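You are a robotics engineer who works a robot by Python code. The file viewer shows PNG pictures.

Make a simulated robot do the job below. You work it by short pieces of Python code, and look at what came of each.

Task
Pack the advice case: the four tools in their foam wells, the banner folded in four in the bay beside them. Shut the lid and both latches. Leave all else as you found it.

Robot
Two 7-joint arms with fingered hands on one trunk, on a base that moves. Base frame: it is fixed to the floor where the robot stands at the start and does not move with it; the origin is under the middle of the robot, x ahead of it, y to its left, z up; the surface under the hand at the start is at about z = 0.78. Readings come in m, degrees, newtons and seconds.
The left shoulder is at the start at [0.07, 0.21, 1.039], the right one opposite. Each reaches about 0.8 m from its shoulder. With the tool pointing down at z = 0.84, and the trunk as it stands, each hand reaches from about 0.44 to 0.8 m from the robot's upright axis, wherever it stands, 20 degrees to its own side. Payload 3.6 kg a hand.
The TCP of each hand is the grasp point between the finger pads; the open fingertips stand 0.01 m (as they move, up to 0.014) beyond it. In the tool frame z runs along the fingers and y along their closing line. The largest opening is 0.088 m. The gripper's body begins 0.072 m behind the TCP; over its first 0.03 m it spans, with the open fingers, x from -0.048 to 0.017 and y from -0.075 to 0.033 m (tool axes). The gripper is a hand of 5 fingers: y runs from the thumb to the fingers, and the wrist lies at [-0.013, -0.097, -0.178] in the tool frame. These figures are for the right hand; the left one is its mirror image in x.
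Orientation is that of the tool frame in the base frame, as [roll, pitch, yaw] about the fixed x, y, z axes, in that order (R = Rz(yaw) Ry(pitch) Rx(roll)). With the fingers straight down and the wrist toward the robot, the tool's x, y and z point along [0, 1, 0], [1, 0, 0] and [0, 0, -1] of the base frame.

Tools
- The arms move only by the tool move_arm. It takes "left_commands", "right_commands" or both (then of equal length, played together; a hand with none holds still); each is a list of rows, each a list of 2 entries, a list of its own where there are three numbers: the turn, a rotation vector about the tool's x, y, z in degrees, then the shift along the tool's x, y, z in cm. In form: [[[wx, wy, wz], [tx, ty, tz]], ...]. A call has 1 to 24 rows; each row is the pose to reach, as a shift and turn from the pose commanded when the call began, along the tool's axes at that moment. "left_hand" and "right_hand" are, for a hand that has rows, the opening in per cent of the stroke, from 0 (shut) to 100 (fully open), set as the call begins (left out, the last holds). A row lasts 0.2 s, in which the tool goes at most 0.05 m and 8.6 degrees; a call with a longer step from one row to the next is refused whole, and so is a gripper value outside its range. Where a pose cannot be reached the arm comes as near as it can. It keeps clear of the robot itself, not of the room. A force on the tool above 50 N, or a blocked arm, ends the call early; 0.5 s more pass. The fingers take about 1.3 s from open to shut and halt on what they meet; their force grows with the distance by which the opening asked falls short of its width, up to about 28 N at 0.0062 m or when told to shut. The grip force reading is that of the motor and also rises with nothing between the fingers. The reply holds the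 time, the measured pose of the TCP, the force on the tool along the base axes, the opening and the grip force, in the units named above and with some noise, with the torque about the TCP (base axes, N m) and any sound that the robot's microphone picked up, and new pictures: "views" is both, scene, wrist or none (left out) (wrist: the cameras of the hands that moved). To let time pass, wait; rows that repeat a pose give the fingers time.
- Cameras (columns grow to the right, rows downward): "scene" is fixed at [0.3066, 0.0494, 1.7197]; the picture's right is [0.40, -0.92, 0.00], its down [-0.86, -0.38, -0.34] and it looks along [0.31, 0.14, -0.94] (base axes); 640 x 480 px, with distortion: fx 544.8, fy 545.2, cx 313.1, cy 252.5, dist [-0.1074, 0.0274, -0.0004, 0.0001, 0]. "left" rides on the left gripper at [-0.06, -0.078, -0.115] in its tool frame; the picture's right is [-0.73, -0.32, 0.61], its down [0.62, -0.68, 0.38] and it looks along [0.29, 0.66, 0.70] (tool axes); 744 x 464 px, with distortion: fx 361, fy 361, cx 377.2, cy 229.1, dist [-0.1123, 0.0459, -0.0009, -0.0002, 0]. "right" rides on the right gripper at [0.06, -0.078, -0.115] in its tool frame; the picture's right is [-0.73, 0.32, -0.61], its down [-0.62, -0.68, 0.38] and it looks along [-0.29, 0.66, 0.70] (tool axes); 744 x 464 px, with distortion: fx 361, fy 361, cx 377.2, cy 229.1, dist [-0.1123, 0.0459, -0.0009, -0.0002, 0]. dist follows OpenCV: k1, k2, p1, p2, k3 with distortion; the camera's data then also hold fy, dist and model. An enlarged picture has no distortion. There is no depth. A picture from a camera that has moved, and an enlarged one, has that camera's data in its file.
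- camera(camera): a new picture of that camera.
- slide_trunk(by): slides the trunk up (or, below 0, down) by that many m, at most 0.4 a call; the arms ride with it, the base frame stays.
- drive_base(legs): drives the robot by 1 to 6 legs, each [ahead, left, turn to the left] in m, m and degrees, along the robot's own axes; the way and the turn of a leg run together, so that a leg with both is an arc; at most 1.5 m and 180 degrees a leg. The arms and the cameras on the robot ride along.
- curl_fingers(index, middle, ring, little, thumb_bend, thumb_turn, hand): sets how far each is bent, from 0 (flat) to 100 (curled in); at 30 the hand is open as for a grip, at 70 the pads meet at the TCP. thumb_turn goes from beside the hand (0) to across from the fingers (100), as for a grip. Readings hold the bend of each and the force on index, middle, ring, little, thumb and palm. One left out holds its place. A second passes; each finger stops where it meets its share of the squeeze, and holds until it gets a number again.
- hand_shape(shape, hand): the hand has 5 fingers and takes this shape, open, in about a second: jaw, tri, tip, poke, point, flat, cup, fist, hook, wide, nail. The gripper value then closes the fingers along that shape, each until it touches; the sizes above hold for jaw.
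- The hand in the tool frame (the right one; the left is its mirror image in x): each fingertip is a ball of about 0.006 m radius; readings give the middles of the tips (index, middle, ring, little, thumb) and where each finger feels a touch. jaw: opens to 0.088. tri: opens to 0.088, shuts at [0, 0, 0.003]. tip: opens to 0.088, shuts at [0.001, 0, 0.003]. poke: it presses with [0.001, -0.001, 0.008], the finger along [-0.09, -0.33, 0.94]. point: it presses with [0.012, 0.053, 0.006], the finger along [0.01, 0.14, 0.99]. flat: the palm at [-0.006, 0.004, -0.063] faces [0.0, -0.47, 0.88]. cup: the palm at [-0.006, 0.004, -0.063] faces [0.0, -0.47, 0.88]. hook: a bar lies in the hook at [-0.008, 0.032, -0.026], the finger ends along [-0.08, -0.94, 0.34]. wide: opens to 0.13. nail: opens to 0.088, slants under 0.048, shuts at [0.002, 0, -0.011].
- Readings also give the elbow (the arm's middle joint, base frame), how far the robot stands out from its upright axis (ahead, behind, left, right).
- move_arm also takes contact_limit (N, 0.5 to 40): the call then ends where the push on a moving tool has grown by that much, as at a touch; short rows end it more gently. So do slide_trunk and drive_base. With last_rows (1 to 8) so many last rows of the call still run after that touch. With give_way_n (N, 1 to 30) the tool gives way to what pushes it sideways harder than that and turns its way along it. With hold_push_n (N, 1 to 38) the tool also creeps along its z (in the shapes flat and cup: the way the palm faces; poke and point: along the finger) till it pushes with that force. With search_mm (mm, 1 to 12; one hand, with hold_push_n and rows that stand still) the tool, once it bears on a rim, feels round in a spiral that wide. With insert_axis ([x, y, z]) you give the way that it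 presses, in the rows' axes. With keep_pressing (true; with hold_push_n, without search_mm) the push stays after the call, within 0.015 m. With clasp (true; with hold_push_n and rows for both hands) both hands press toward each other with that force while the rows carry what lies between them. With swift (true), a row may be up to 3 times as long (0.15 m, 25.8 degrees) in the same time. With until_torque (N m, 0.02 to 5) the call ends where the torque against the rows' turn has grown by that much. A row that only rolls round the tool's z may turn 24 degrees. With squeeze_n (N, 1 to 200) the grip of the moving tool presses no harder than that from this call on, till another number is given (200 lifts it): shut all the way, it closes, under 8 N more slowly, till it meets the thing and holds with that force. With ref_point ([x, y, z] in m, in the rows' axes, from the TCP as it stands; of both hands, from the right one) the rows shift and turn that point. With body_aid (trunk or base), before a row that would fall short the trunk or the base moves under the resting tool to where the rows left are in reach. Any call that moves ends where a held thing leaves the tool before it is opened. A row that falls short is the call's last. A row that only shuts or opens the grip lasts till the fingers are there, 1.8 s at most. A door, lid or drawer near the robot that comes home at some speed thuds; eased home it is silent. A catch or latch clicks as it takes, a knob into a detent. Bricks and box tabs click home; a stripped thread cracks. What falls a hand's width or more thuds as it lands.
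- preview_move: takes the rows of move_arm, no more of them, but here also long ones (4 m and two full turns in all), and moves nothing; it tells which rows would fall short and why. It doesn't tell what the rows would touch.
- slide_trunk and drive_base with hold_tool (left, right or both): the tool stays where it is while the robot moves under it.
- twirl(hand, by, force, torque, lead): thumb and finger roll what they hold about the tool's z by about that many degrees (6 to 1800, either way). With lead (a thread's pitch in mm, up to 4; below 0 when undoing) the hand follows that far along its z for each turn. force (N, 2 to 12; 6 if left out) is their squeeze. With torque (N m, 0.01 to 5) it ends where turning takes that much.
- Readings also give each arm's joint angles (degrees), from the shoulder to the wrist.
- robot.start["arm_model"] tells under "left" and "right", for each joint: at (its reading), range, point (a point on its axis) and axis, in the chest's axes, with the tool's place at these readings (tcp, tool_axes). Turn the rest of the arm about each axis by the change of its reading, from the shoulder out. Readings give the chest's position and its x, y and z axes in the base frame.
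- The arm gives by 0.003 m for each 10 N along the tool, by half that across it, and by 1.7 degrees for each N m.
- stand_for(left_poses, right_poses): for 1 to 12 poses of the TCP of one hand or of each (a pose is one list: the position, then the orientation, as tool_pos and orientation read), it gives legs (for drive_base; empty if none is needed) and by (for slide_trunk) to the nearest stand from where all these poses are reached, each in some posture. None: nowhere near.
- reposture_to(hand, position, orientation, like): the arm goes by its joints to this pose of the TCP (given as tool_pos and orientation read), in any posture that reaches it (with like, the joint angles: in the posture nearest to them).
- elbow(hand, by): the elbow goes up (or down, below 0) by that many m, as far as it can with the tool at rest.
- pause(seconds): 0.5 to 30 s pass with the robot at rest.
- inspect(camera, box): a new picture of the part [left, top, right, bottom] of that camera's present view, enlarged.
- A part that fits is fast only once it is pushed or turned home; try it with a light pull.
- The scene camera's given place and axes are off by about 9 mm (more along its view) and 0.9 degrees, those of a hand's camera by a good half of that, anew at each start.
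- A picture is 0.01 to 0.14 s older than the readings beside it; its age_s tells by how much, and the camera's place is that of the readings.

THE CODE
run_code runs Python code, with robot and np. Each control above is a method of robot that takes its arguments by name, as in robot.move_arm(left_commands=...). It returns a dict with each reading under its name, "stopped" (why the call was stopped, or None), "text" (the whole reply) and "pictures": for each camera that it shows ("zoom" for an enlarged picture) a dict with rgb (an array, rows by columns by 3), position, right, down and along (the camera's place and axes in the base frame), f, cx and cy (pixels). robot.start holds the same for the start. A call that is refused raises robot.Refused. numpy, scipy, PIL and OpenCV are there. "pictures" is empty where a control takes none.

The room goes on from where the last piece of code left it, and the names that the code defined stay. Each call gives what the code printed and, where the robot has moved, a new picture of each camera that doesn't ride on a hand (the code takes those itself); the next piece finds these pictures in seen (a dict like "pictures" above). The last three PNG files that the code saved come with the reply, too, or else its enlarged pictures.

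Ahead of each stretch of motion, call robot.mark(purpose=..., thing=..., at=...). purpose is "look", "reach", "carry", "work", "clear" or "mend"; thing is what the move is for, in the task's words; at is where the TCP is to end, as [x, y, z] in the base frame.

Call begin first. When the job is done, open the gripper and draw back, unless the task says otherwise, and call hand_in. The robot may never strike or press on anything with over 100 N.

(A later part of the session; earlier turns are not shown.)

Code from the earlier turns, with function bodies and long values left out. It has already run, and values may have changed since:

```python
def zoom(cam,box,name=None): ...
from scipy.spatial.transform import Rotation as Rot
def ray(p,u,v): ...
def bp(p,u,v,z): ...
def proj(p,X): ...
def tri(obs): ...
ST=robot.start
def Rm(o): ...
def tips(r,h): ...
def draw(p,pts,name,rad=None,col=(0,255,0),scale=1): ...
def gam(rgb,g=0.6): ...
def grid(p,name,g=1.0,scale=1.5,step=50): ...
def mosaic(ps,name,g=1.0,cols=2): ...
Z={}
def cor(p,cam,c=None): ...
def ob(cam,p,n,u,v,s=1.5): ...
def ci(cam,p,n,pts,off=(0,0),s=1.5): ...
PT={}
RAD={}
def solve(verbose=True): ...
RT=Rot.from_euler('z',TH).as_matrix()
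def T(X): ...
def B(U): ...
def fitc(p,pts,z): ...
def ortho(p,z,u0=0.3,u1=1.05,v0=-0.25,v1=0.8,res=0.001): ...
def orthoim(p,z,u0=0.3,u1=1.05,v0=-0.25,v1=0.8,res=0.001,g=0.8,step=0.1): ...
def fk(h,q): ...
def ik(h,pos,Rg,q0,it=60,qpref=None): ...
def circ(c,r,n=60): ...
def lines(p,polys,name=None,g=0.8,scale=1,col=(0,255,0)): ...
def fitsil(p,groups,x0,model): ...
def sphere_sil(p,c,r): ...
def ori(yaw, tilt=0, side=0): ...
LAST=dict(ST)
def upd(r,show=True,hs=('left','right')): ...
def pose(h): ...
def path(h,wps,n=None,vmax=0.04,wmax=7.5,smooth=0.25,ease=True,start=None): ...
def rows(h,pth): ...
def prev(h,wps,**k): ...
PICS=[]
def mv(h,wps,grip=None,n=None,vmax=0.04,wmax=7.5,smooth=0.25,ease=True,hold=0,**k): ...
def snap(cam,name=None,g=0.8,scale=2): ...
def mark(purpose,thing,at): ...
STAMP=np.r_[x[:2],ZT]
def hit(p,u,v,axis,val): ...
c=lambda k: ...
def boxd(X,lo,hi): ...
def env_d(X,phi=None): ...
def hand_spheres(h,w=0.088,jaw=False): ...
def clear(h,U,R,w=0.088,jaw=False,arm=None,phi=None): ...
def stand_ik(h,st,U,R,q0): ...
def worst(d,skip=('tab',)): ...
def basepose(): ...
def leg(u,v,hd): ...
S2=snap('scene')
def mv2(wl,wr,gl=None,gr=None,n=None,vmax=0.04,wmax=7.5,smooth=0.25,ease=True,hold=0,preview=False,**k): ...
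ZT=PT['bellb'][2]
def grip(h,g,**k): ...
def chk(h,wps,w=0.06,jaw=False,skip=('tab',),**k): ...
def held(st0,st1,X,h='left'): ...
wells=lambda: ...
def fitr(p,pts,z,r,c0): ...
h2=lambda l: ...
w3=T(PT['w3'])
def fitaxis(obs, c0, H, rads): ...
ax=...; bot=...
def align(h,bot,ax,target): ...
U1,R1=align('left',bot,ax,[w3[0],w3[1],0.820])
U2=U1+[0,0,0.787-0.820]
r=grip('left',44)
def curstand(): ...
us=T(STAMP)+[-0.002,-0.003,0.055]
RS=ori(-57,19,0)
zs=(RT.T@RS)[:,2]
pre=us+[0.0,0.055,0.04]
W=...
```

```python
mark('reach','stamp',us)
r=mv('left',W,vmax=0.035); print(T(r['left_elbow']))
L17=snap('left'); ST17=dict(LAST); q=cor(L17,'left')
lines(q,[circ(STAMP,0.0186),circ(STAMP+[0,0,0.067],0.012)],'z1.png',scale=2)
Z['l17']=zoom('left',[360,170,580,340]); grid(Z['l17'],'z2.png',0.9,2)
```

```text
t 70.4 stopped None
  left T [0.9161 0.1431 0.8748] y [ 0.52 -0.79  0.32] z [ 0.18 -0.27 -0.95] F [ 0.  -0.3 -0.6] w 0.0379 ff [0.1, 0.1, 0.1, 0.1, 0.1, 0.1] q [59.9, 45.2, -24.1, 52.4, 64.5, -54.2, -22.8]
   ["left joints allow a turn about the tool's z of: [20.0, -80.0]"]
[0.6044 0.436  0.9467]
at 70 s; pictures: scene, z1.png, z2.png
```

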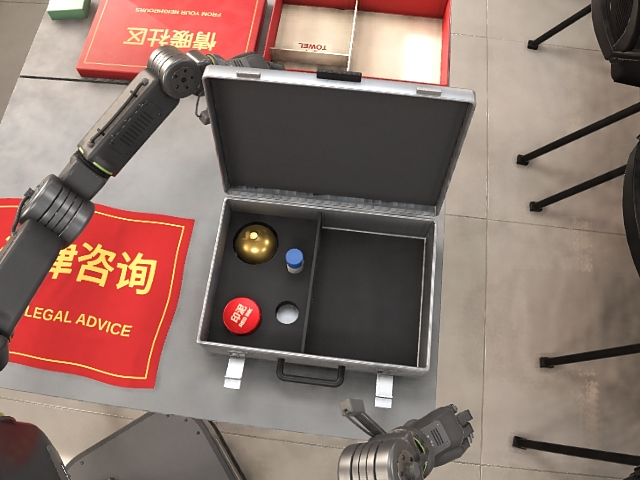

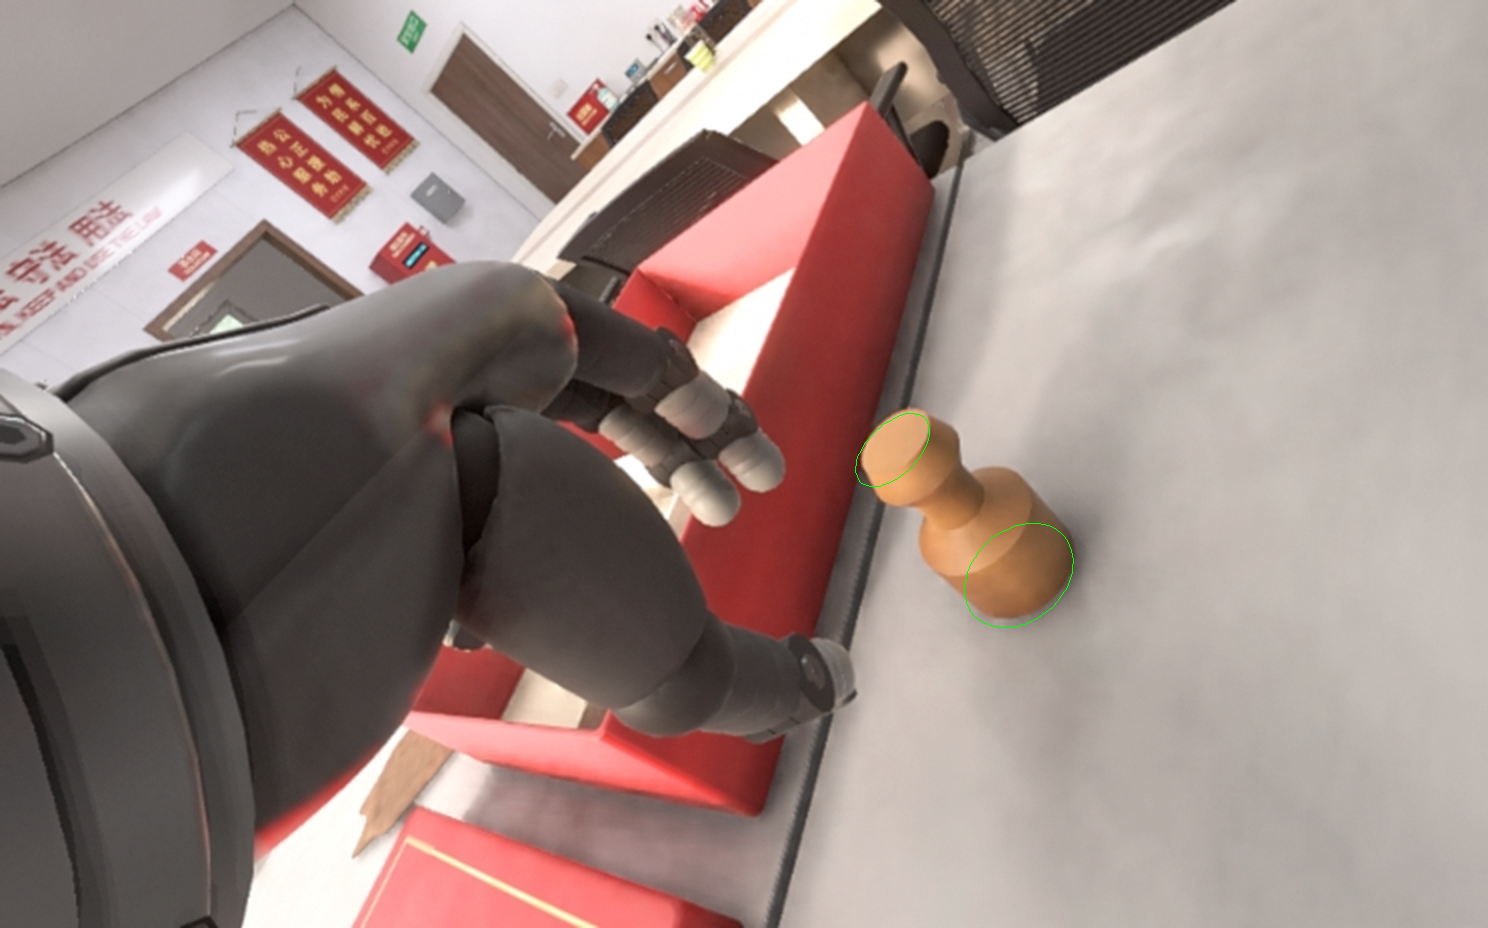

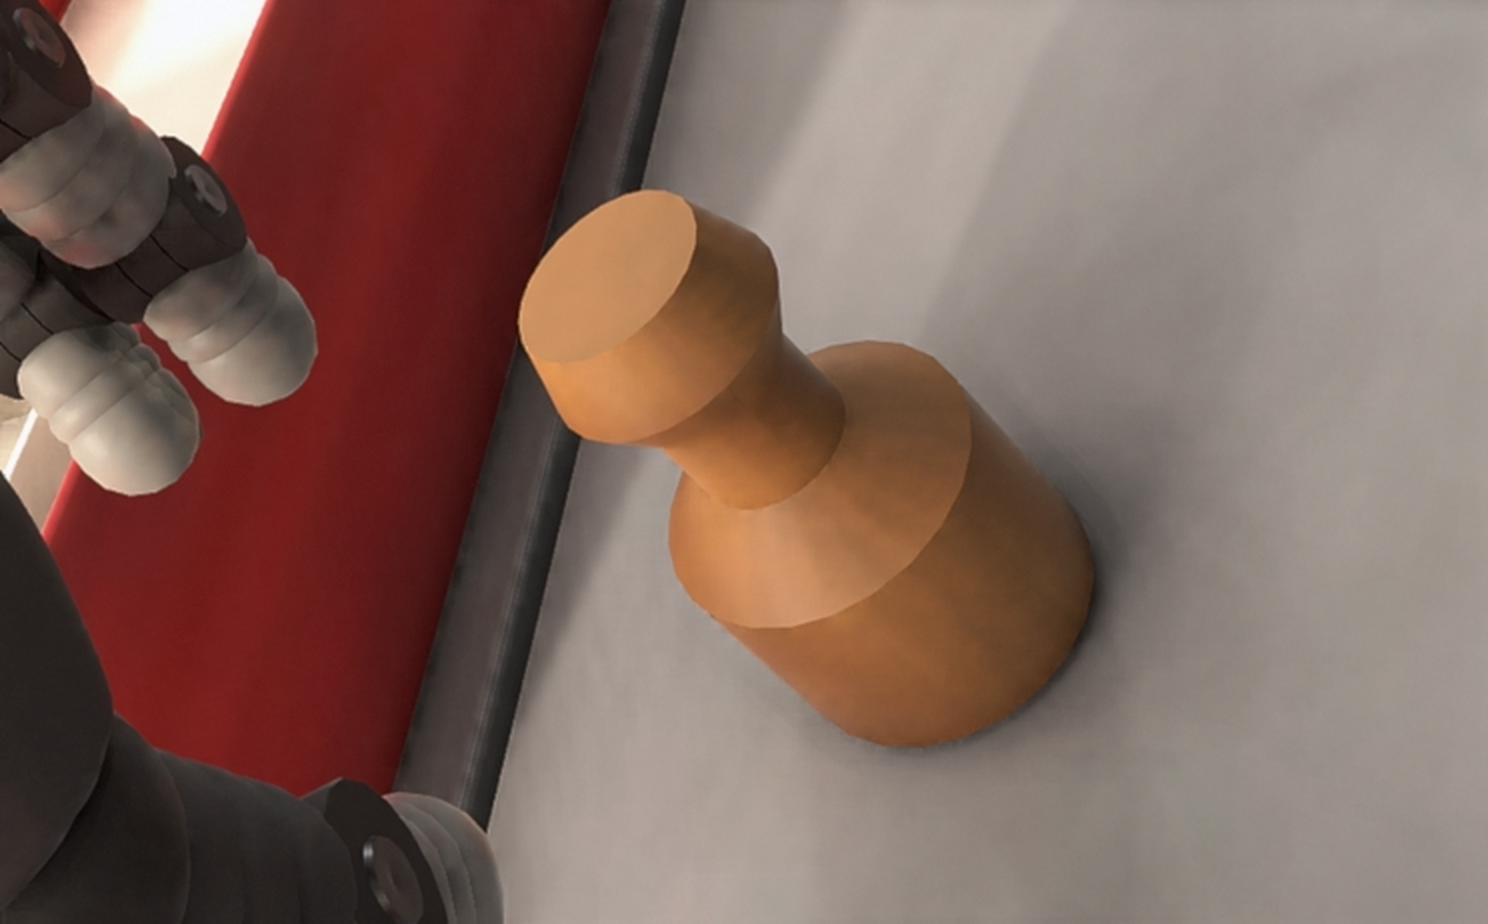

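```python
q=cor(Z['l17'],'left')
G=[h2([(848,732),(885,746),(930,746),(990,725),(1050,678),(1085,620),(1094,570)]),h2([(668,535),(685,590),(730,622),(790,627),(870,595),(940,525),(971,435),(950,370),(870,341)]),h2([(720,502),(755,509),(805,487),(838,445),(845,410)]),h2([(575,432),(620,443),(690,418),(750,355),(778,285),(765,243)]),h2([(518,320),(535,265),(590,212),(660,190),(695,215),(680,285),(610,347),(550,361)])]
x,e=fitsil(q,G,[*STAMP[:2],0.0186,0.026,0.009,0.035,0.013,0.056,0.011,0.067],lambda x:[(np.r_[x[:2],ZT],x[2]),(np.r_[x[:2],ZT+x[3]],x[2]),(np.r_[x[:2],ZT+x[5]],x[4]),(np.r_[x[:2],ZT+x[7]],x[6]),(np.r_[x[:2],ZT+x[9]],x[8])]); print(T(np.r_[x[:2],0]),x,e)
STAMP=np.r_[x[:2],ZT]; SP=x[2:]
us=T(STAMP)+[0,0,SP[5]]-0.003*zs; print(us)
W=[(us+[-0.003,0.007,0.03],RS),(us,RS)]
chk('left',W,0.05,vmax=0.015,smooth=0.15)
```

```text
[0.9161 0.0878 0.    ] [0.8535 0.3444 0.0189 0.0272 0.0089 0.0351 0.0139 0.0562 0.011  0.0664] 0.3118841594467545
[0.9156 0.0886 0.8385]
7 rows; min clearance ('lid', (0.013, 26))
every row is in reach
at 70 s; pictures: scene
```

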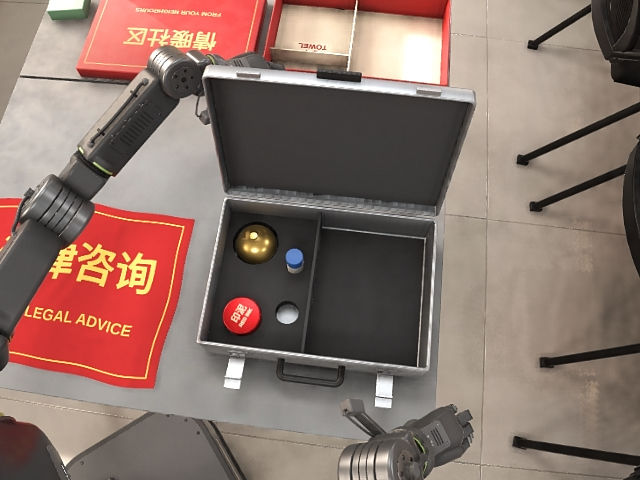

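```python
us[2]=0.837
W=[(us+[-0.001,0.007,0.028],RS),(us,RS)]
r=mv('left',W,grip=58,vmax=0.015,smooth=0.15,contact_limit=5); print(T(r['left_elbow']))
if r['stopped'] is None:
    r=mv('left',[(us,RS)],grip=0,n=1,hold=6,squeeze_n=9); print(r['left_touch'],r['left_fingertips'])
L18=snap('left'); ST18=dict(LAST); Z['l18']=zoom('left',[300,210,520,400])
lines(cor(Z['l18'],'left'),[circ(STAMP,SP[0]),circ(STAMP+[0,0,SP[7]],SP[6])],'z1.png',scale=2)
```

```text
t 74.0 stopped None
  left T [0.9172 0.0873 0.8379] y [ 0.52 -0.79  0.33] z [ 0.18 -0.28 -0.94] F [ 0.  -0.3  0.2] w 0.0508 ff [0.0, 0.0, 0.0, 0.1, 0.0, 0.0] q [65.2, 35.1, -25.7, 37.0, 62.5, -47.0, -29.2]
   ["left joints allow a turn about the tool's z of: [0.0, -80.0]"]
[0.5947 0.3774 0.9556]
t 76.7 stopped None
  left T [0.9145 0.0893 0.8374] y [ 0.51 -0.79  0.33] z [ 0.18 -0.28 -0.94] F [0.4 0.4 1.4] w 0.014 ff [4.4, 3.4, 0.0, 0.0, 6.9, 0.1] q [64.1, 35.8, -25.6, 39.2, 62.6, -47.5, -28.4]
   ['left_mean force: [0.14, 0.06, 0.04]', 'left_touch: [[-0.0062, 0.0084, 0.0002], [0.0051, 0.0058, 0.0023], -, -, [-0.0012, -0.0102, -0.0012]]', 'right_mean force: [0.1, -0.21, 0.12]', "left joints allow a turn about the tool's z of: [10.0, -80.0]"]
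[[-0.0062, 0.0084, 0.0002], [0.0051, 0.0058, 0.0023], None, None, [-0.0012, -0.0102, -0.0012]] [[-0.008, 0.0109, 0.0025], [0.0081, 0.0083, 0.0033], [0.0212, -0.0046, -0.0544], [0.0312, -0.0046, -0.0577], [-0.0001, -0.0137, 0.002]]
at 77 s; pictures: scene, z1.png
```

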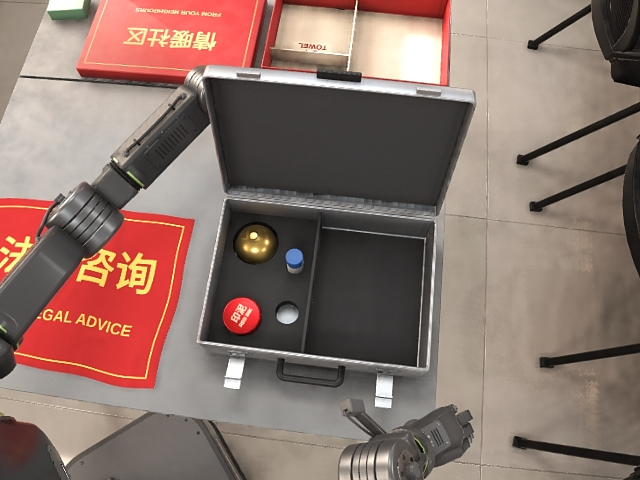

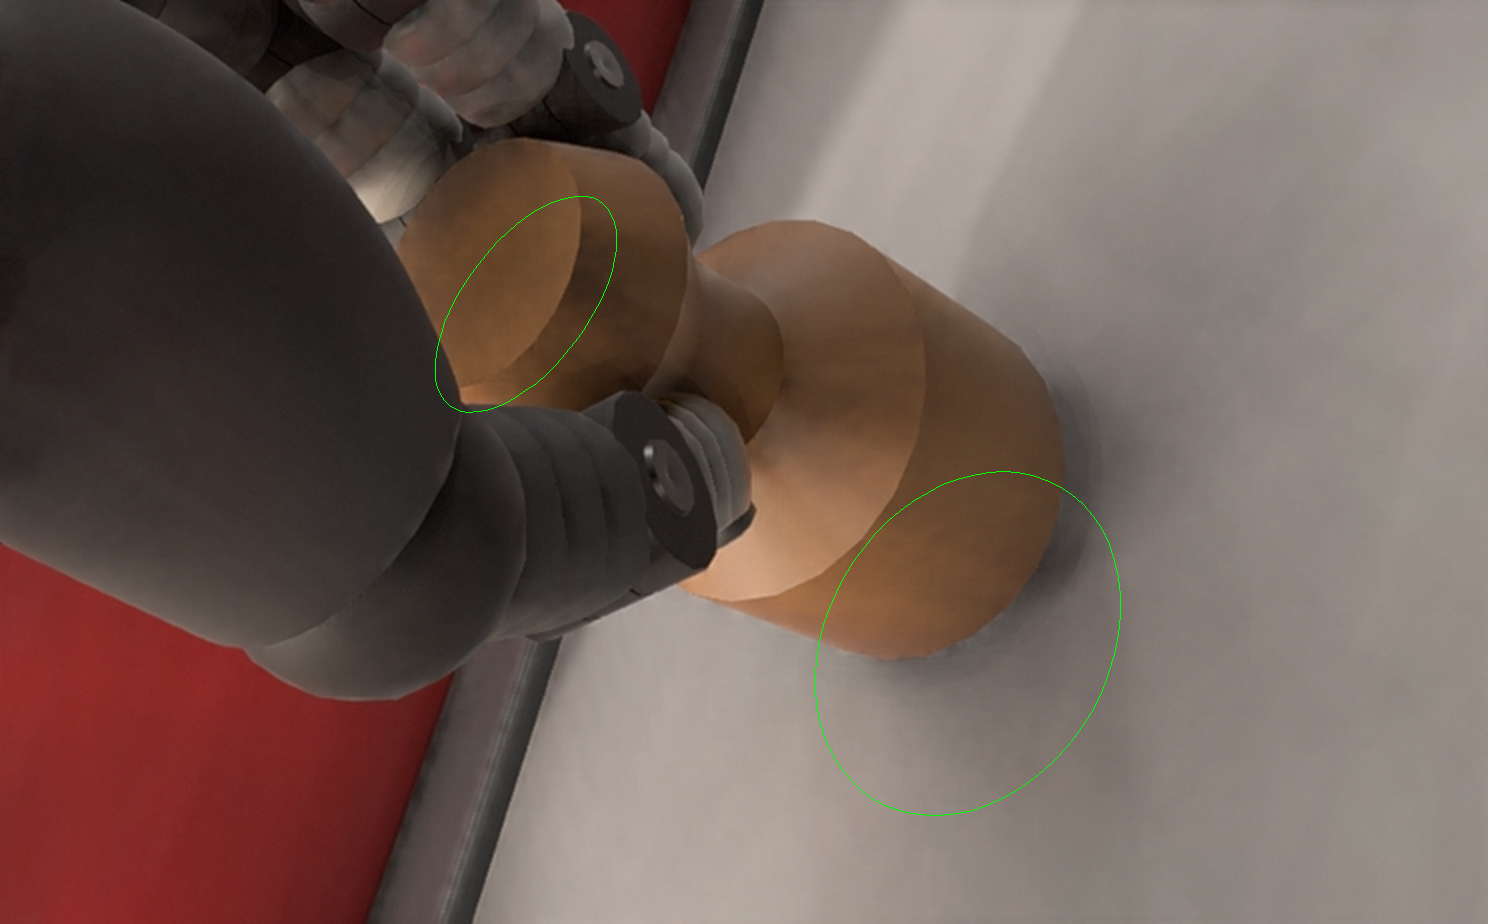

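```python
q=cor(Z['l18'],'left')
SR=[(0,SP[0]),(SP[1],SP[0]),(SP[3],SP[2]),(SP[5],SP[4]),(SP[7],SP[6])]
bot,ax,e=fitaxis([(q,0,h2([(850,653),(895,660),(950,645),(1010,605),(1050,540),(1065,465),(1050,395),(1020,350)])),(q,1,h2([(700,592),(750,600),(815,575),(880,520),(918,440),(924,350),(897,270),(850,232),(790,220),(720,243)])),(q,2,h2([(750,440),(778,395),(782,350),(765,305)])),(q,3,h2([(645,160),(680,215),(690,275),(672,340),(643,388)])),(q,4,h2([(402,240),(450,170),(515,139),(560,155),(580,215),(565,295),(515,365),(465,390)]))],STAMP+[0.005,-0.01,0.005],0.066,SR)
p,R=pose('left'); Rt=RT.T@R
print(bot,ax,e); botl=Rt.T@(bot-T(p)); axl=Rt.T@ax; print('in tool',botl,axl)
def upright(axl,yaw):
    # tool orientation (base frame) with held axis vertical and tool y heading = yaw
    R=RT.T@ori(yaw); a=R@axl; k=np.cross(a,[0,0,1]); return RT@Rot.from_rotvec(k/np.linalg.norm(k)*np.arccos(a[2])).as_matrix()@R
w4=T(PT['w4']); RW=upright(axl,-42); U=np.r_[w4[:2],0.828]-(RT.T@RW)@botl; print(U,(RT.T@RW)[:,2])
print(clear('left',U-[0,0,0.039],RW,0.036))
W=[(T(p)+[0.002,0.02,0.03],RS),([0.905,0.20,0.895],RS),([0.84,0.32,0.92],ori(-52,15)),([0.66,0.31,0.945],ori(-46,6)),([0.545,0.15,0.945],RW),([U[0],U[1]+0.004,0.93],RW),(U,RW)]
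chk('left',W,0.02,vmax=0.035,smooth=0.2)
```

```text
[0.9186 0.0751 0.7903] [-0.1149  0.2294  0.9665] 0.36610825970866817
in tool [-0.0041 -0.0022  0.0491] [ 0.0255  0.0787 -0.9966]
[0.5271 0.059  0.8772] [ 0.0755 -0.0336 -0.9966]
{'lid': (0.138, 6), 'wl': (0.084, 23), 'wr': (0.193, 2), 'wf': (0.035, 10), 'wb': (0.131, 6), 'div': (0.004, 1), 'tab': (0.049, 8), 'gift': (0.429, 6)}
24 rows; min clearance ('lid', (0.014, 26))
every row is in reach
at 77 s; pictures: scene
```

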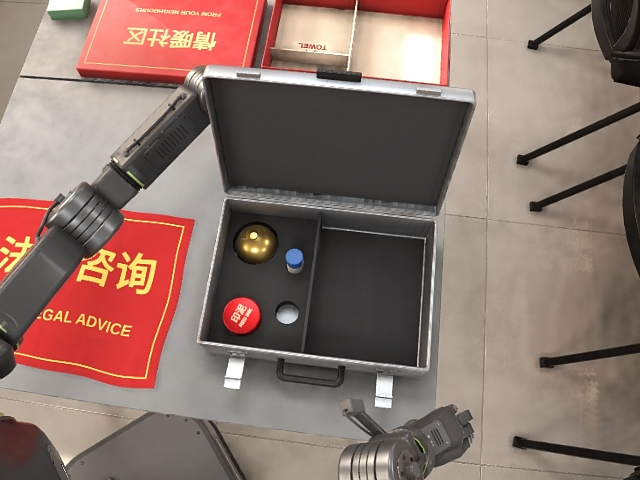

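```python
RW=upright(axl,-38); U=np.r_[w4[:2],0.834]-(RT.T@RW)@botl
W=[(T(p)+[0.003,0.02,0.03],RS),([0.908,0.20,0.895],RS),([0.84,0.32,0.92],ori(-52,15)),([0.66,0.31,0.945],ori(-45,6)),([0.545,0.15,0.945],RW),([U[0],U[1]+0.004,0.93],RW),(U,RW)]
chk('left',W,0.02,vmax=0.036,smooth=0.2)
pv=robot.preview_move(left_commands=rows('left',path('left',W+[(U-[0,0,0.045],RW)],n=24)))['text']; print(pv)
if pv.startswith('every'):
    mark('carry','stamp',U-[0,0,0.045])
    r=mv('left',W,vmax=0.036,smooth=0.2); print(T(r['left_elbow']),r.get('left_touch'))
    L19=snap('left'); ST19=dict(LAST)
    Z['l19']=zoom('left',[320,210,560,400]); lines(cor(Z['l19'],'left'),wells(),'z1.png',g=0.7,scale=2)
    Z['s19']=zoom('scene',[245,275,325,335]); lines(cor(Z['s19'],'scene'),wells(),'z2.png',g=0.6,scale=2)
```

```text
23 rows; min clearance ('lid', (0.015, 26))
every row is in reach
every row is in reach
left fingertips at the last pose, as now bent (base frame): [[0.495, 0.193, 0.835], [0.498, 0.209, 0.835], [0.486, 0.226, 0.891], [0.489, 0.235, 0.896], [0.475, 0.21, 0.834]]
t 82.5 stopped None
  left T [0.5248 0.0574 0.8814] y [ 0.79 -0.61  0.08] z [ 0.08 -0.02 -1.  ] F [0.  0.1 0.3] w 0.0133 ff [5.2, 4.1, 0.0, 0.1, 7.2, 0.0] q [-60.7, 146.5, 59.6, 119.5, 62.1, -73.8, 103.0]
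   ['left_touch: [[-0.0051, 0.0081, 0.0], [0.0043, 0.0062, 0.002], -, -, [-0.0004, -0.0114, -0.0011]]', "left joints allow a turn about the tool's z of: [120.0, 0.0]"]
[0.5804 0.3686 1.1586] [[-0.0051, 0.0081, 0.0], [0.0043, 0.0062, 0.002], None, None, [-0.0004, -0.0114, -0.0011]]
at 82 s; pictures: scene, z1.png, z2.png
```

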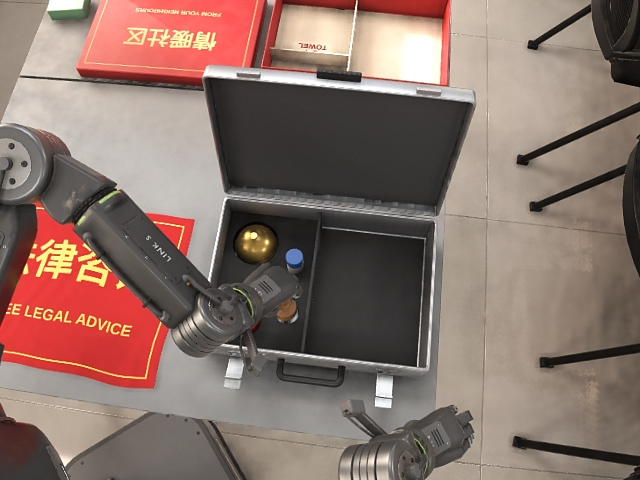

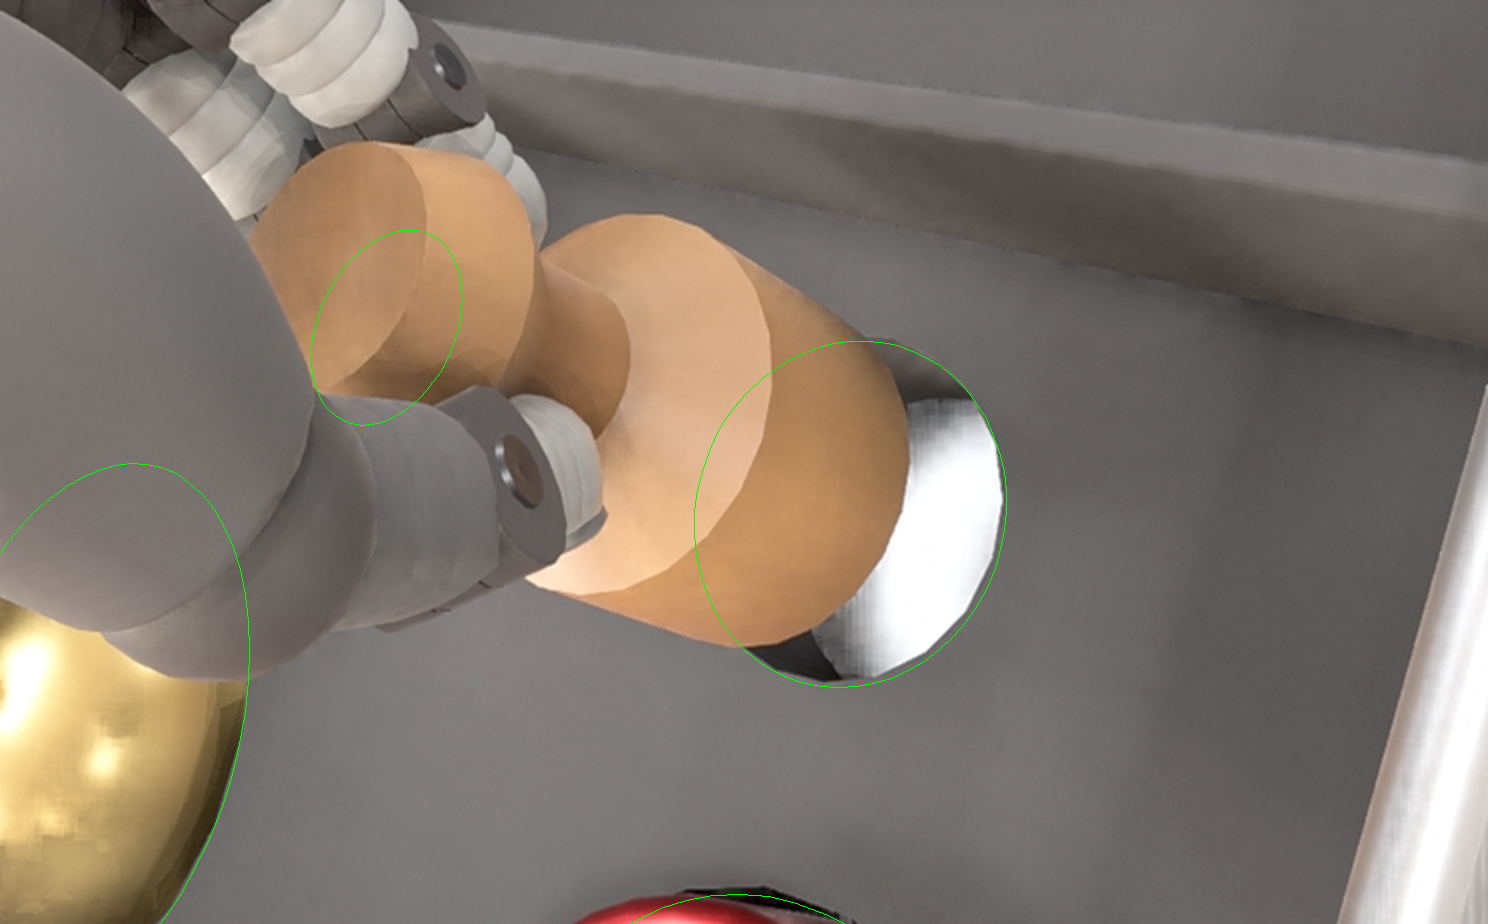

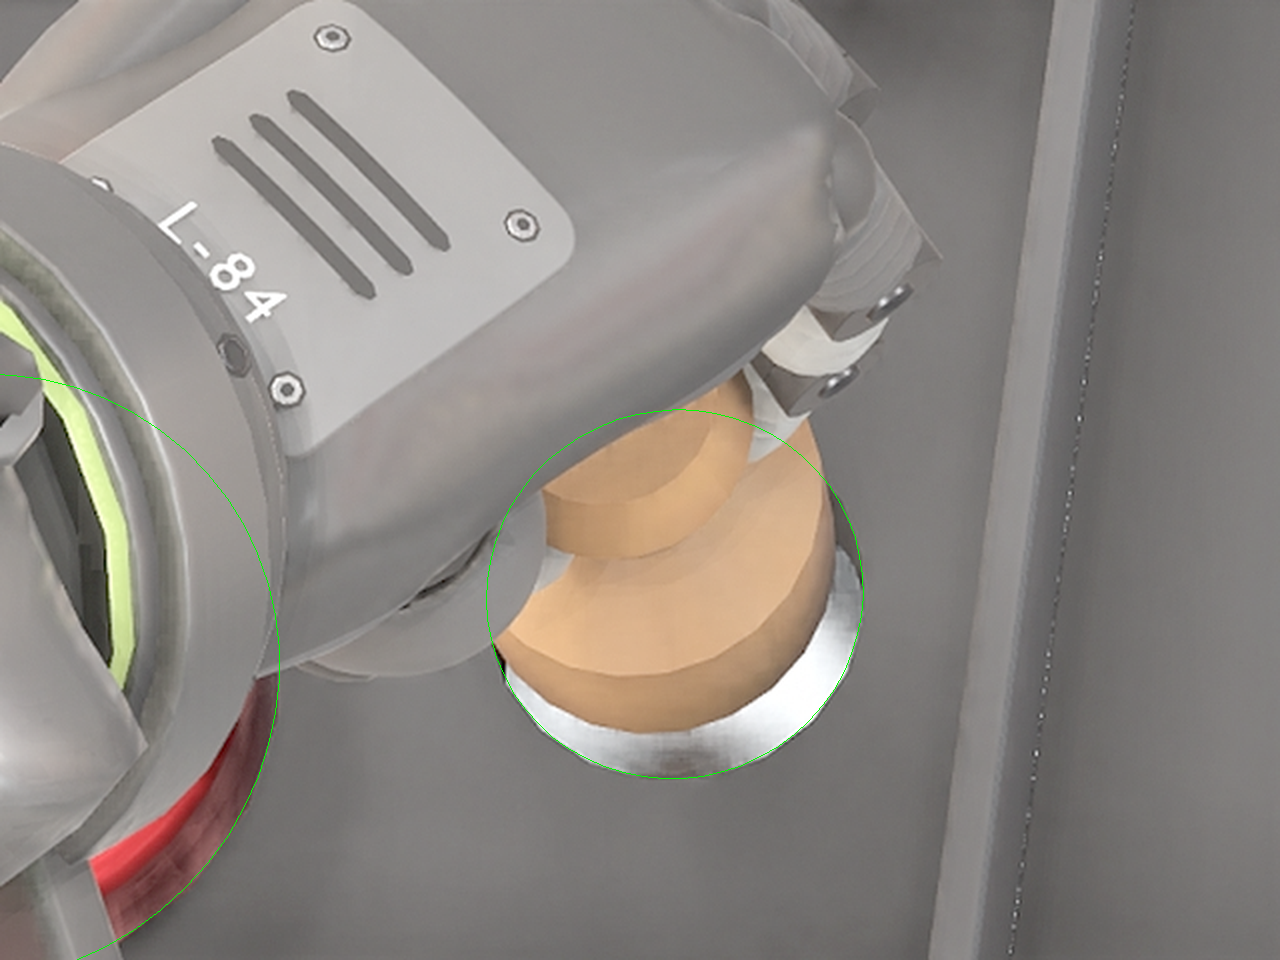

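```python
ql=cor(Z['l19'],'left'); qs_=cor(Z['s19'],'scene')
wl=fitr(ql,h2([(775,670),(825,681),(880,676),(930,650),(970,605),(997,550),(1003,495),(994,435),(960,380),(900,343)]),PT['w4'][2],RAD['w4'],PT['w4']); print(wl,w4)
ql['position']=ql['position']+B(w4-wl[0])
bot,ax,e=fitaxis([(ql,0,h2([(700,640),(740,648),(790,640),(850,600),(893,535),(910,460),(900,395),(870,343)])),(ql,1,h2([(535,583),(590,595),(650,578),(715,522),(760,440),(771,350),(745,270),(700,226),(645,214),(570,237)])),(ql,3,h2([(490,165),(525,215),(535,270),(520,335),(498,382)])),(ql,4,h2([(255,228),(300,168),(365,141),(408,160),(427,220),(410,300),(360,365)])),
 (qs_,0,h2([(520,675),(580,718),(655,734),(730,715),(800,655),(833,585)])),(qs_,1,h2([(510,630),(570,665),(640,676),(715,655),(785,595),(820,515),(812,435)])),(qs_,3,h2([(560,550),(625,560),(690,535),(740,480),(754,420)])),(qs_,4,h2([(555,495),(605,505),(660,490),(705,445)]))],PT['w4']+[0,0,0.02],0.066,SR)
print(bot,ax,e,'bottom-well',bot-w4,'bottom-TCP',bot-T(LAST['left_tool_pos']))
U1,R1=align('left',bot,ax,[w4[0],w4[1],0.820]); U2=U1+[0,0,0.787-0.820]; print(U1,U2,clear('left',U2+[0,0,0.002],R1,0.036))
print(robot.preview_move(left_commands=rows('left',path('left',[(U1,R1),(U2,R1)],vmax=0.005,wmax=2,smooth=0)))['text'])
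```

```text
(array([0.5268, 0.0554, 0.814 ]), np.float64(0.0002)) [0.5264 0.0558 0.814 ]
[0.5259 0.0566 0.8335] [-0.0061  0.0085  0.9999] 0.3156294934267174 bottom-well [-0.0005  0.0009  0.0194] bottom-TCP [ 0.0011 -0.0008 -0.0479]
[0.5256 0.0561 0.8679] [0.5256 0.0561 0.8349] {'lid': (0.138, 6), 'wl': (0.089, 23), 'wr': (0.191, 2), 'wf': (0.032, 10), 'wb': (0.131, 6), 'div': (0.001, 1), 'tab': (0.048, 8), 'gift': (0.429, 6)}
left hand would fall short: row 10, 11 (row 10: joint 1, 2 at its end (1 is at the shoulder); short by 0.006 m and 0.0 degrees; another posture of the arm reaches the last pose; with body_aid the robot looks for a place from which the rows are in reach)
left fingertips at the last pose, as now bent (base frame): [[0.496, 0.193, 0.833], [0.499, 0.208, 0.833], [0.488, 0.224, 0.891], [0.492, 0.233, 0.896], [0.476, 0.208, 0.833]]
at 82 s; pictures: scene
```

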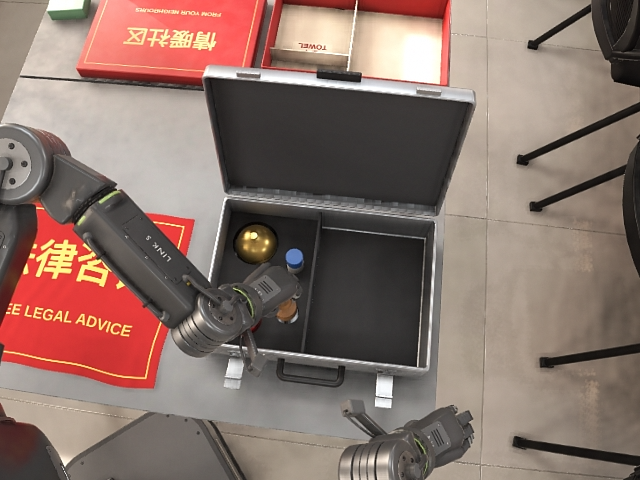

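```python
r=mv('left',[(U1+[0,0,0.004],R1),(U1-[0,0,0.01],R1)],vmax=0.006,wmax=2,smooth=0,contact_limit=3)
if r['stopped'] is None:
    dz=U2[2]-LAST['left_tool_pos'][2]
    r=upd(robot.slide_trunk(by=float(dz),contact_limit=3)); print(r.get('left_touch'))
L20=snap('left','z1.png',0.7)
```

```text
t 84.0 stopped None
  left T [0.527  0.0557 0.86  ] y [ 0.79 -0.61  0.07] z [ 0.07 -0.02 -1.  ] F [-0.8 -0.6 -1.1] w 0.0129 ff [5.4, 3.9, 0.0, 0.0, 7.1, 0.0] q [-64.6, 146.4, 59.7, 119.1, 58.7, -73.8, 104.3]
   ['left_touch: [[-0.0051, 0.0072, 0.0016], [0.0053, 0.0063, 0.0015], -, -, [0.0, -0.0109, -0.0011]]', "left joints allow a turn about the tool's z of: [120.0, 0.0]"]
t 86.3 stopped the force on the tool changed by as much as was asked; the commanded pose is now the measured one
  left T [0.5272 0.0576 0.8365] y [ 0.79 -0.61  0.06] z [ 0.07 -0.01 -1.  ] F [-0.1  0.1  0.6] w 0.0129 ff [5.5, 3.3, 0.0, 0.0, 7.1, 0.1] q [-64.6, 146.5, 59.8, 118.8, 59.2, -73.9, 103.7]
  right T [ 0.3569 -0.1708  0.8977] y [ 0.53 -0.85  0.  ] z [ 0.  0. -1.] F [ 0.5  0.3 -0.4] w 0.0873 ff [0.0, 0.0, 0.1, 0.0, 0.0, 0.0] q [114.2, 40.0, -110.8, 102.5, 70.8, -68.7, 75.3]
   ['left_touch: [[-0.0053, 0.0081, 0.0011], [0.0056, 0.0057, 0.0014], -, -, [0.0004, -0.0092, -0.0005]]']
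[[-0.0053, 0.0081, 0.0011], [0.0056, 0.0057, 0.0014], None, None, [0.0004, -0.0092, -0.0005]]
at 86 s; pictures: scene, z1.png
```

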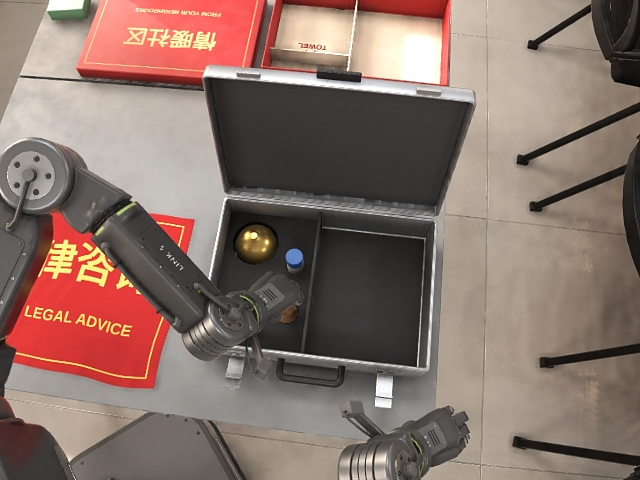

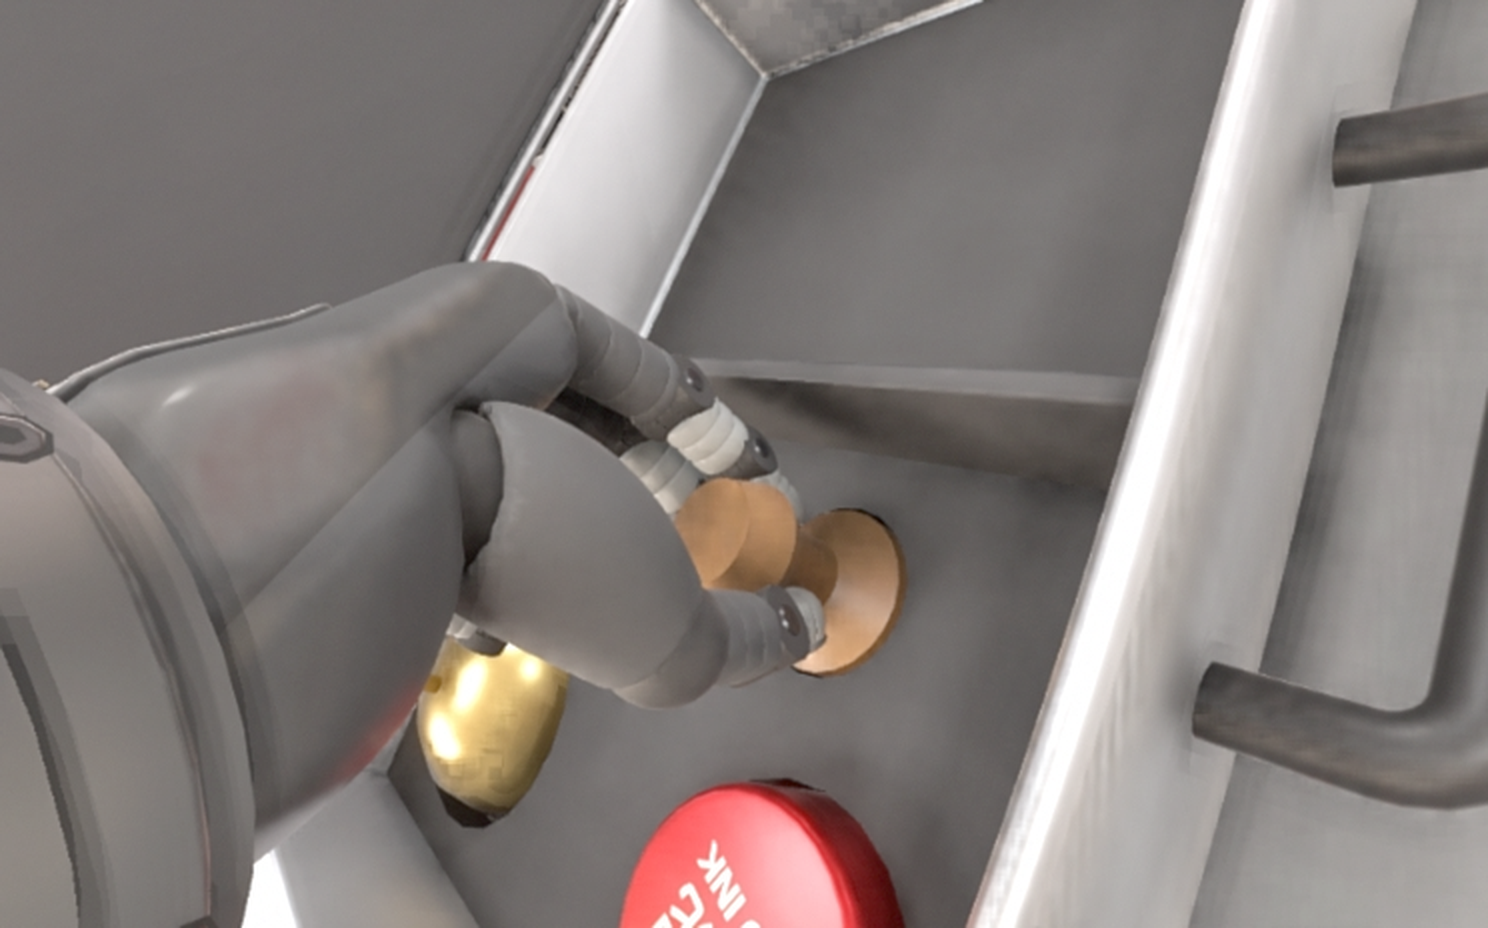

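```python
mark('clear','stamp',[0.527,0.06,0.90])
r=grip('left',43)
scs=[p for c,p in PICS if c=='scene']
orthoim(cor(S2,'scene'),0.781,0.32,0.76,0.2,0.76,0.0005,step=0.05).save('z1.png')
qL=[[20,60,-10,110,70,-70,20],ST['left_joint angles'],[60,40,-50,90,60,-70,40]]; qR=[LAST['right_joint angles'],ST['right_joint angles'],[20,60,-10,110,70,-70,20],[60,40,-50,90,60,-70,40]]
def ev(st,poses):
    out=[]
    for n,h,U,R in poses:
        best=min((stand_ik(h,st,U,R,q0) for q0 in (qL if h=='left' else qR)),key=lambda t:round(t[1],3))
        out.append(f"{n}:{best[1]:.3f}/r{np.linalg.norm(best[2][0]-best[2][2]):.2f}/q6={best[0][5]:.0f}")
    print(st,' '.join(out))
d=np.array([0.707,0.707,0]); nn=np.array([-0.707,0.707,0]); cc=np.array([0.60,0.45,0])
P1=[('pL','left',[0.535,0.675,0.788],ori(-5)),('pR','right',[0.535,0.285,0.788],ori(5)),('upL','left',[0.535,0.675,0.97],ori(-5)),('upR','right',[0.535,0.285,0.97],ori(5)),
    ('sL','left',cc-0.09*nn+0.195*d+[0,0,0.95],ori(-45,15)),('sR','right',cc-0.09*nn-0.195*d+[0,0,0.95],ori(-35,15)),('eL','left',cc+0.08*nn+0.195*d+[0,0,0.80],ori(-45,25)),('eR','right',cc+0.08*nn-0.195*d+[0,0,0.80],ori(-35,25))]
for st in [(0.03,0.64,-20,1.10),(0.0,0.58,-15,1.10),(0.0,0.52,-10,1.10),(0.0,0.52,-10,1.18),(0.0,0.58,-15,1.18)]: ev(st,P1)
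```

```text
t 87.8 stopped None
  left T [0.527  0.0577 0.8365] y [ 0.79 -0.61  0.06] z [ 0.07 -0.01 -1.  ] F [0.7 0.9 0.6] w 0.0381 ff [0.0, 0.0, 0.0, 0.1, 0.0, 0.0] q [-64.6, 146.5, 59.8, 118.8, 59.2, -73.9, 103.7]
   ['left_mean force: [-0.02, -0.03, 0.1]', 'right_mean force: [-0.11, -0.11, -0.12]', "left joints allow a turn about the tool's z of: [120.0, 0.0]"]
   tips [[-0.0071, 0.0249, 0.003], [0.0081, 0.025, 0.0031], [0.0211, -0.0059, -0.0469], [0.0296, -0.0069, -0.0523], [0.0004, -0.0266, 0.002]] gf 0.0
(0.03, 0.64, -20, 1.1) pL:0.000/r0.33/q6=-80 pR:0.000/r0.47/q6=-31 upL:0.000/r0.30/q6=-79 upR:0.000/r0.45/q6=-51 sL:0.000/r0.58/q6=-56 sR:0.000/r0.40/q6=-68 eL:0.000/r0.45/q6=-38 eR:0.000/r0.30/q6=-79
(0.0, 0.58, -15, 1.1) pL:0.000/r0.35/q6=-80 pR:0.000/r0.46/q6=-35 upL:0.000/r0.33/q6=-80 upR:0.000/r0.44/q6=-53 sL:0.007/r0.60/q6=-48 sR:0.000/r0.40/q6=-74 eL:0.000/r0.49/q6=-39 eR:0.000/r0.33/q6=-79
(0.0, 0.52, -10, 1.1) pL:0.000/r0.36/q6=-79 pR:0.000/r0.43/q6=-42 upL:0.000/r0.34/q6=-79 upR:0.000/r0.41/q6=-56 sL:0.015/r0.60/q6=-50 sR:0.000/r0.37/q6=-79 eL:0.000/r0.51/q6=-42 eR:0.000/r0.33/q6=-80
(0.0, 0.52, -10, 1.18) pL:0.000/r0.40/q6=-68 pR:0.000/r0.46/q6=-36 upL:0.000/r0.34/q6=-80 upR:0.000/r0.41/q6=-50 sL:0.024/r0.60/q6=-44 sR:0.000/r0.38/q6=-80 eL:0.000/r0.54/q6=-36 eR:0.000/r0.38/q6=-80
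(0.0, 0.58, -15, 1.18) pL:0.000/r0.39/q6=-73 pR:0.000/r0.49/q6=-28 upL:0.000/r0.33/q6=-80 upR:0.000/r0.44/q6=-45 sL:0.016/r0.60/q6=-41 sR:0.000/r0.40/q6=-72 eL:0.000/r0.52/q6=-29 eR:0.000/r0.38/q6=-80
at 88 s; pictures: scene, z1.png
```

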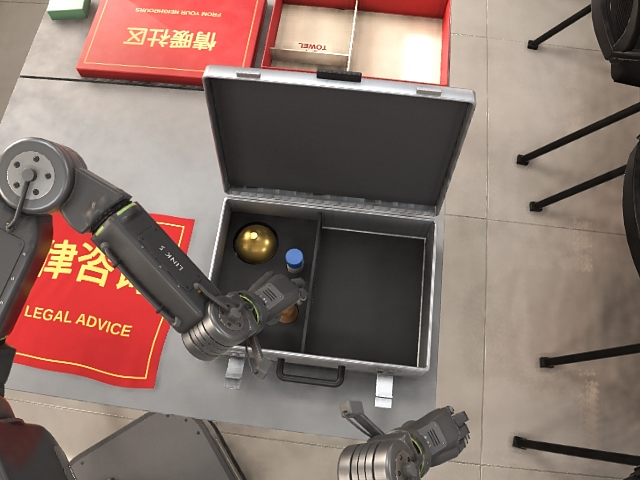

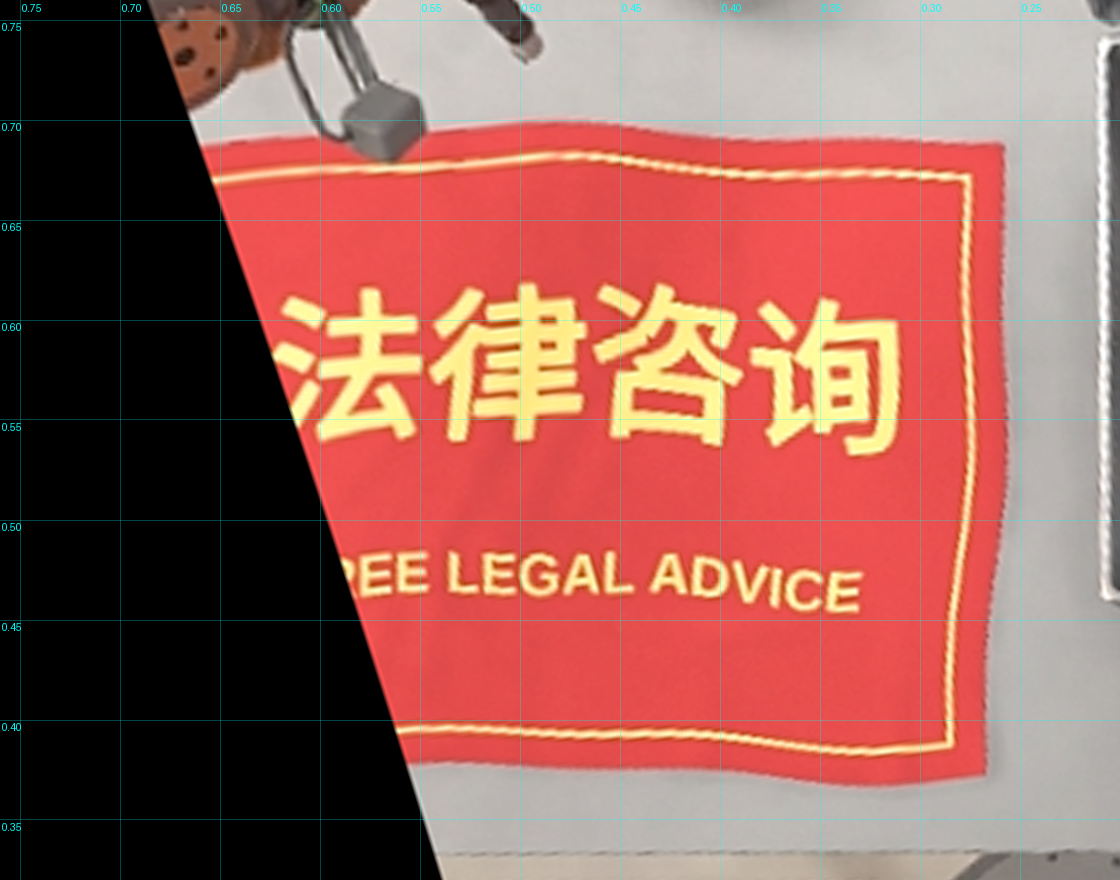

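```python
mark('clear','stamp',[0.527,0.058,0.955])
r=upd(robot.slide_trunk(by=0.12))
mark('reach','banner',[0.55,0.55,0.955])
lg=leg(0.015,0.59,-18); print(lg)
r=upd(robot.drive_base(legs=[lg])); print(basepose(),T(r['left_elbow']),T(r['right_elbow']),r['chest position'])
L21=snap('left','z1.png'); R21=snap('right','z2.png'); ST21=dict(LAST)
Z['s21']=zoom('scene',[190,205,350,345],'z3.png')
```

```text
t 89.7 stopped None
  left T [0.5263 0.0571 0.9564] y [ 0.79 -0.61  0.06] z [ 0.07 -0.01 -1.  ] F [ 1.2 -0.3  0.6] w 0.0385 ff [0.1, 0.0, 0.0, 0.0, 0.1, 0.1] q [-64.9, 146.6, 59.8, 118.8, 59.0, -73.9, 103.8]
  right T [ 0.357  -0.1699  1.0169] y [ 0.53 -0.85  0.  ] z [ 0.  0. -1.] F [ 0.3 -0.2  0.9] w 0.0873 ff [0.0, 0.0, 0.0, 0.1, 0.0, 0.0] q [114.1, 40.1, -110.8, 102.6, 70.6, -68.7, 75.4]
[-0.19320813290785502, 0.12834196447422005, 32.00000000000001]
t 92.4 stopped None
  left T [0.5463 0.537  0.9565] y [ 0.99 -0.11  0.06] z [ 0.07  0.03 -1.  ] F [-0.7 -0.5 -0.1] w 0.0385 ff [0.1, 0.0, 0.0, 0.1, 0.1, 0.0] q [-64.7, 146.6, 59.9, 118.8, 59.2, -74.0, 103.7]
  right T [0.5222 0.2554 1.0163] y [ 0.9  -0.44  0.  ] z [ 0.  0. -1.] F [ 0.9 -0.3  0.2] w 0.0873 ff [0.1, 0.0, 0.0, 0.1, 0.1, 0.0] q [114.2, 40.0, -110.7, 102.5, 70.8, -68.7, 75.3]
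(array([0.0214, 0.5892]), np.float64(-18.5)) [0.435  0.8288 1.2379] [0.182  0.1279 1.2287] [-0.1461, 0.5707, 1.1367]
at 92 s; pictures: scene, z1.png, z2.png, z3.png
```

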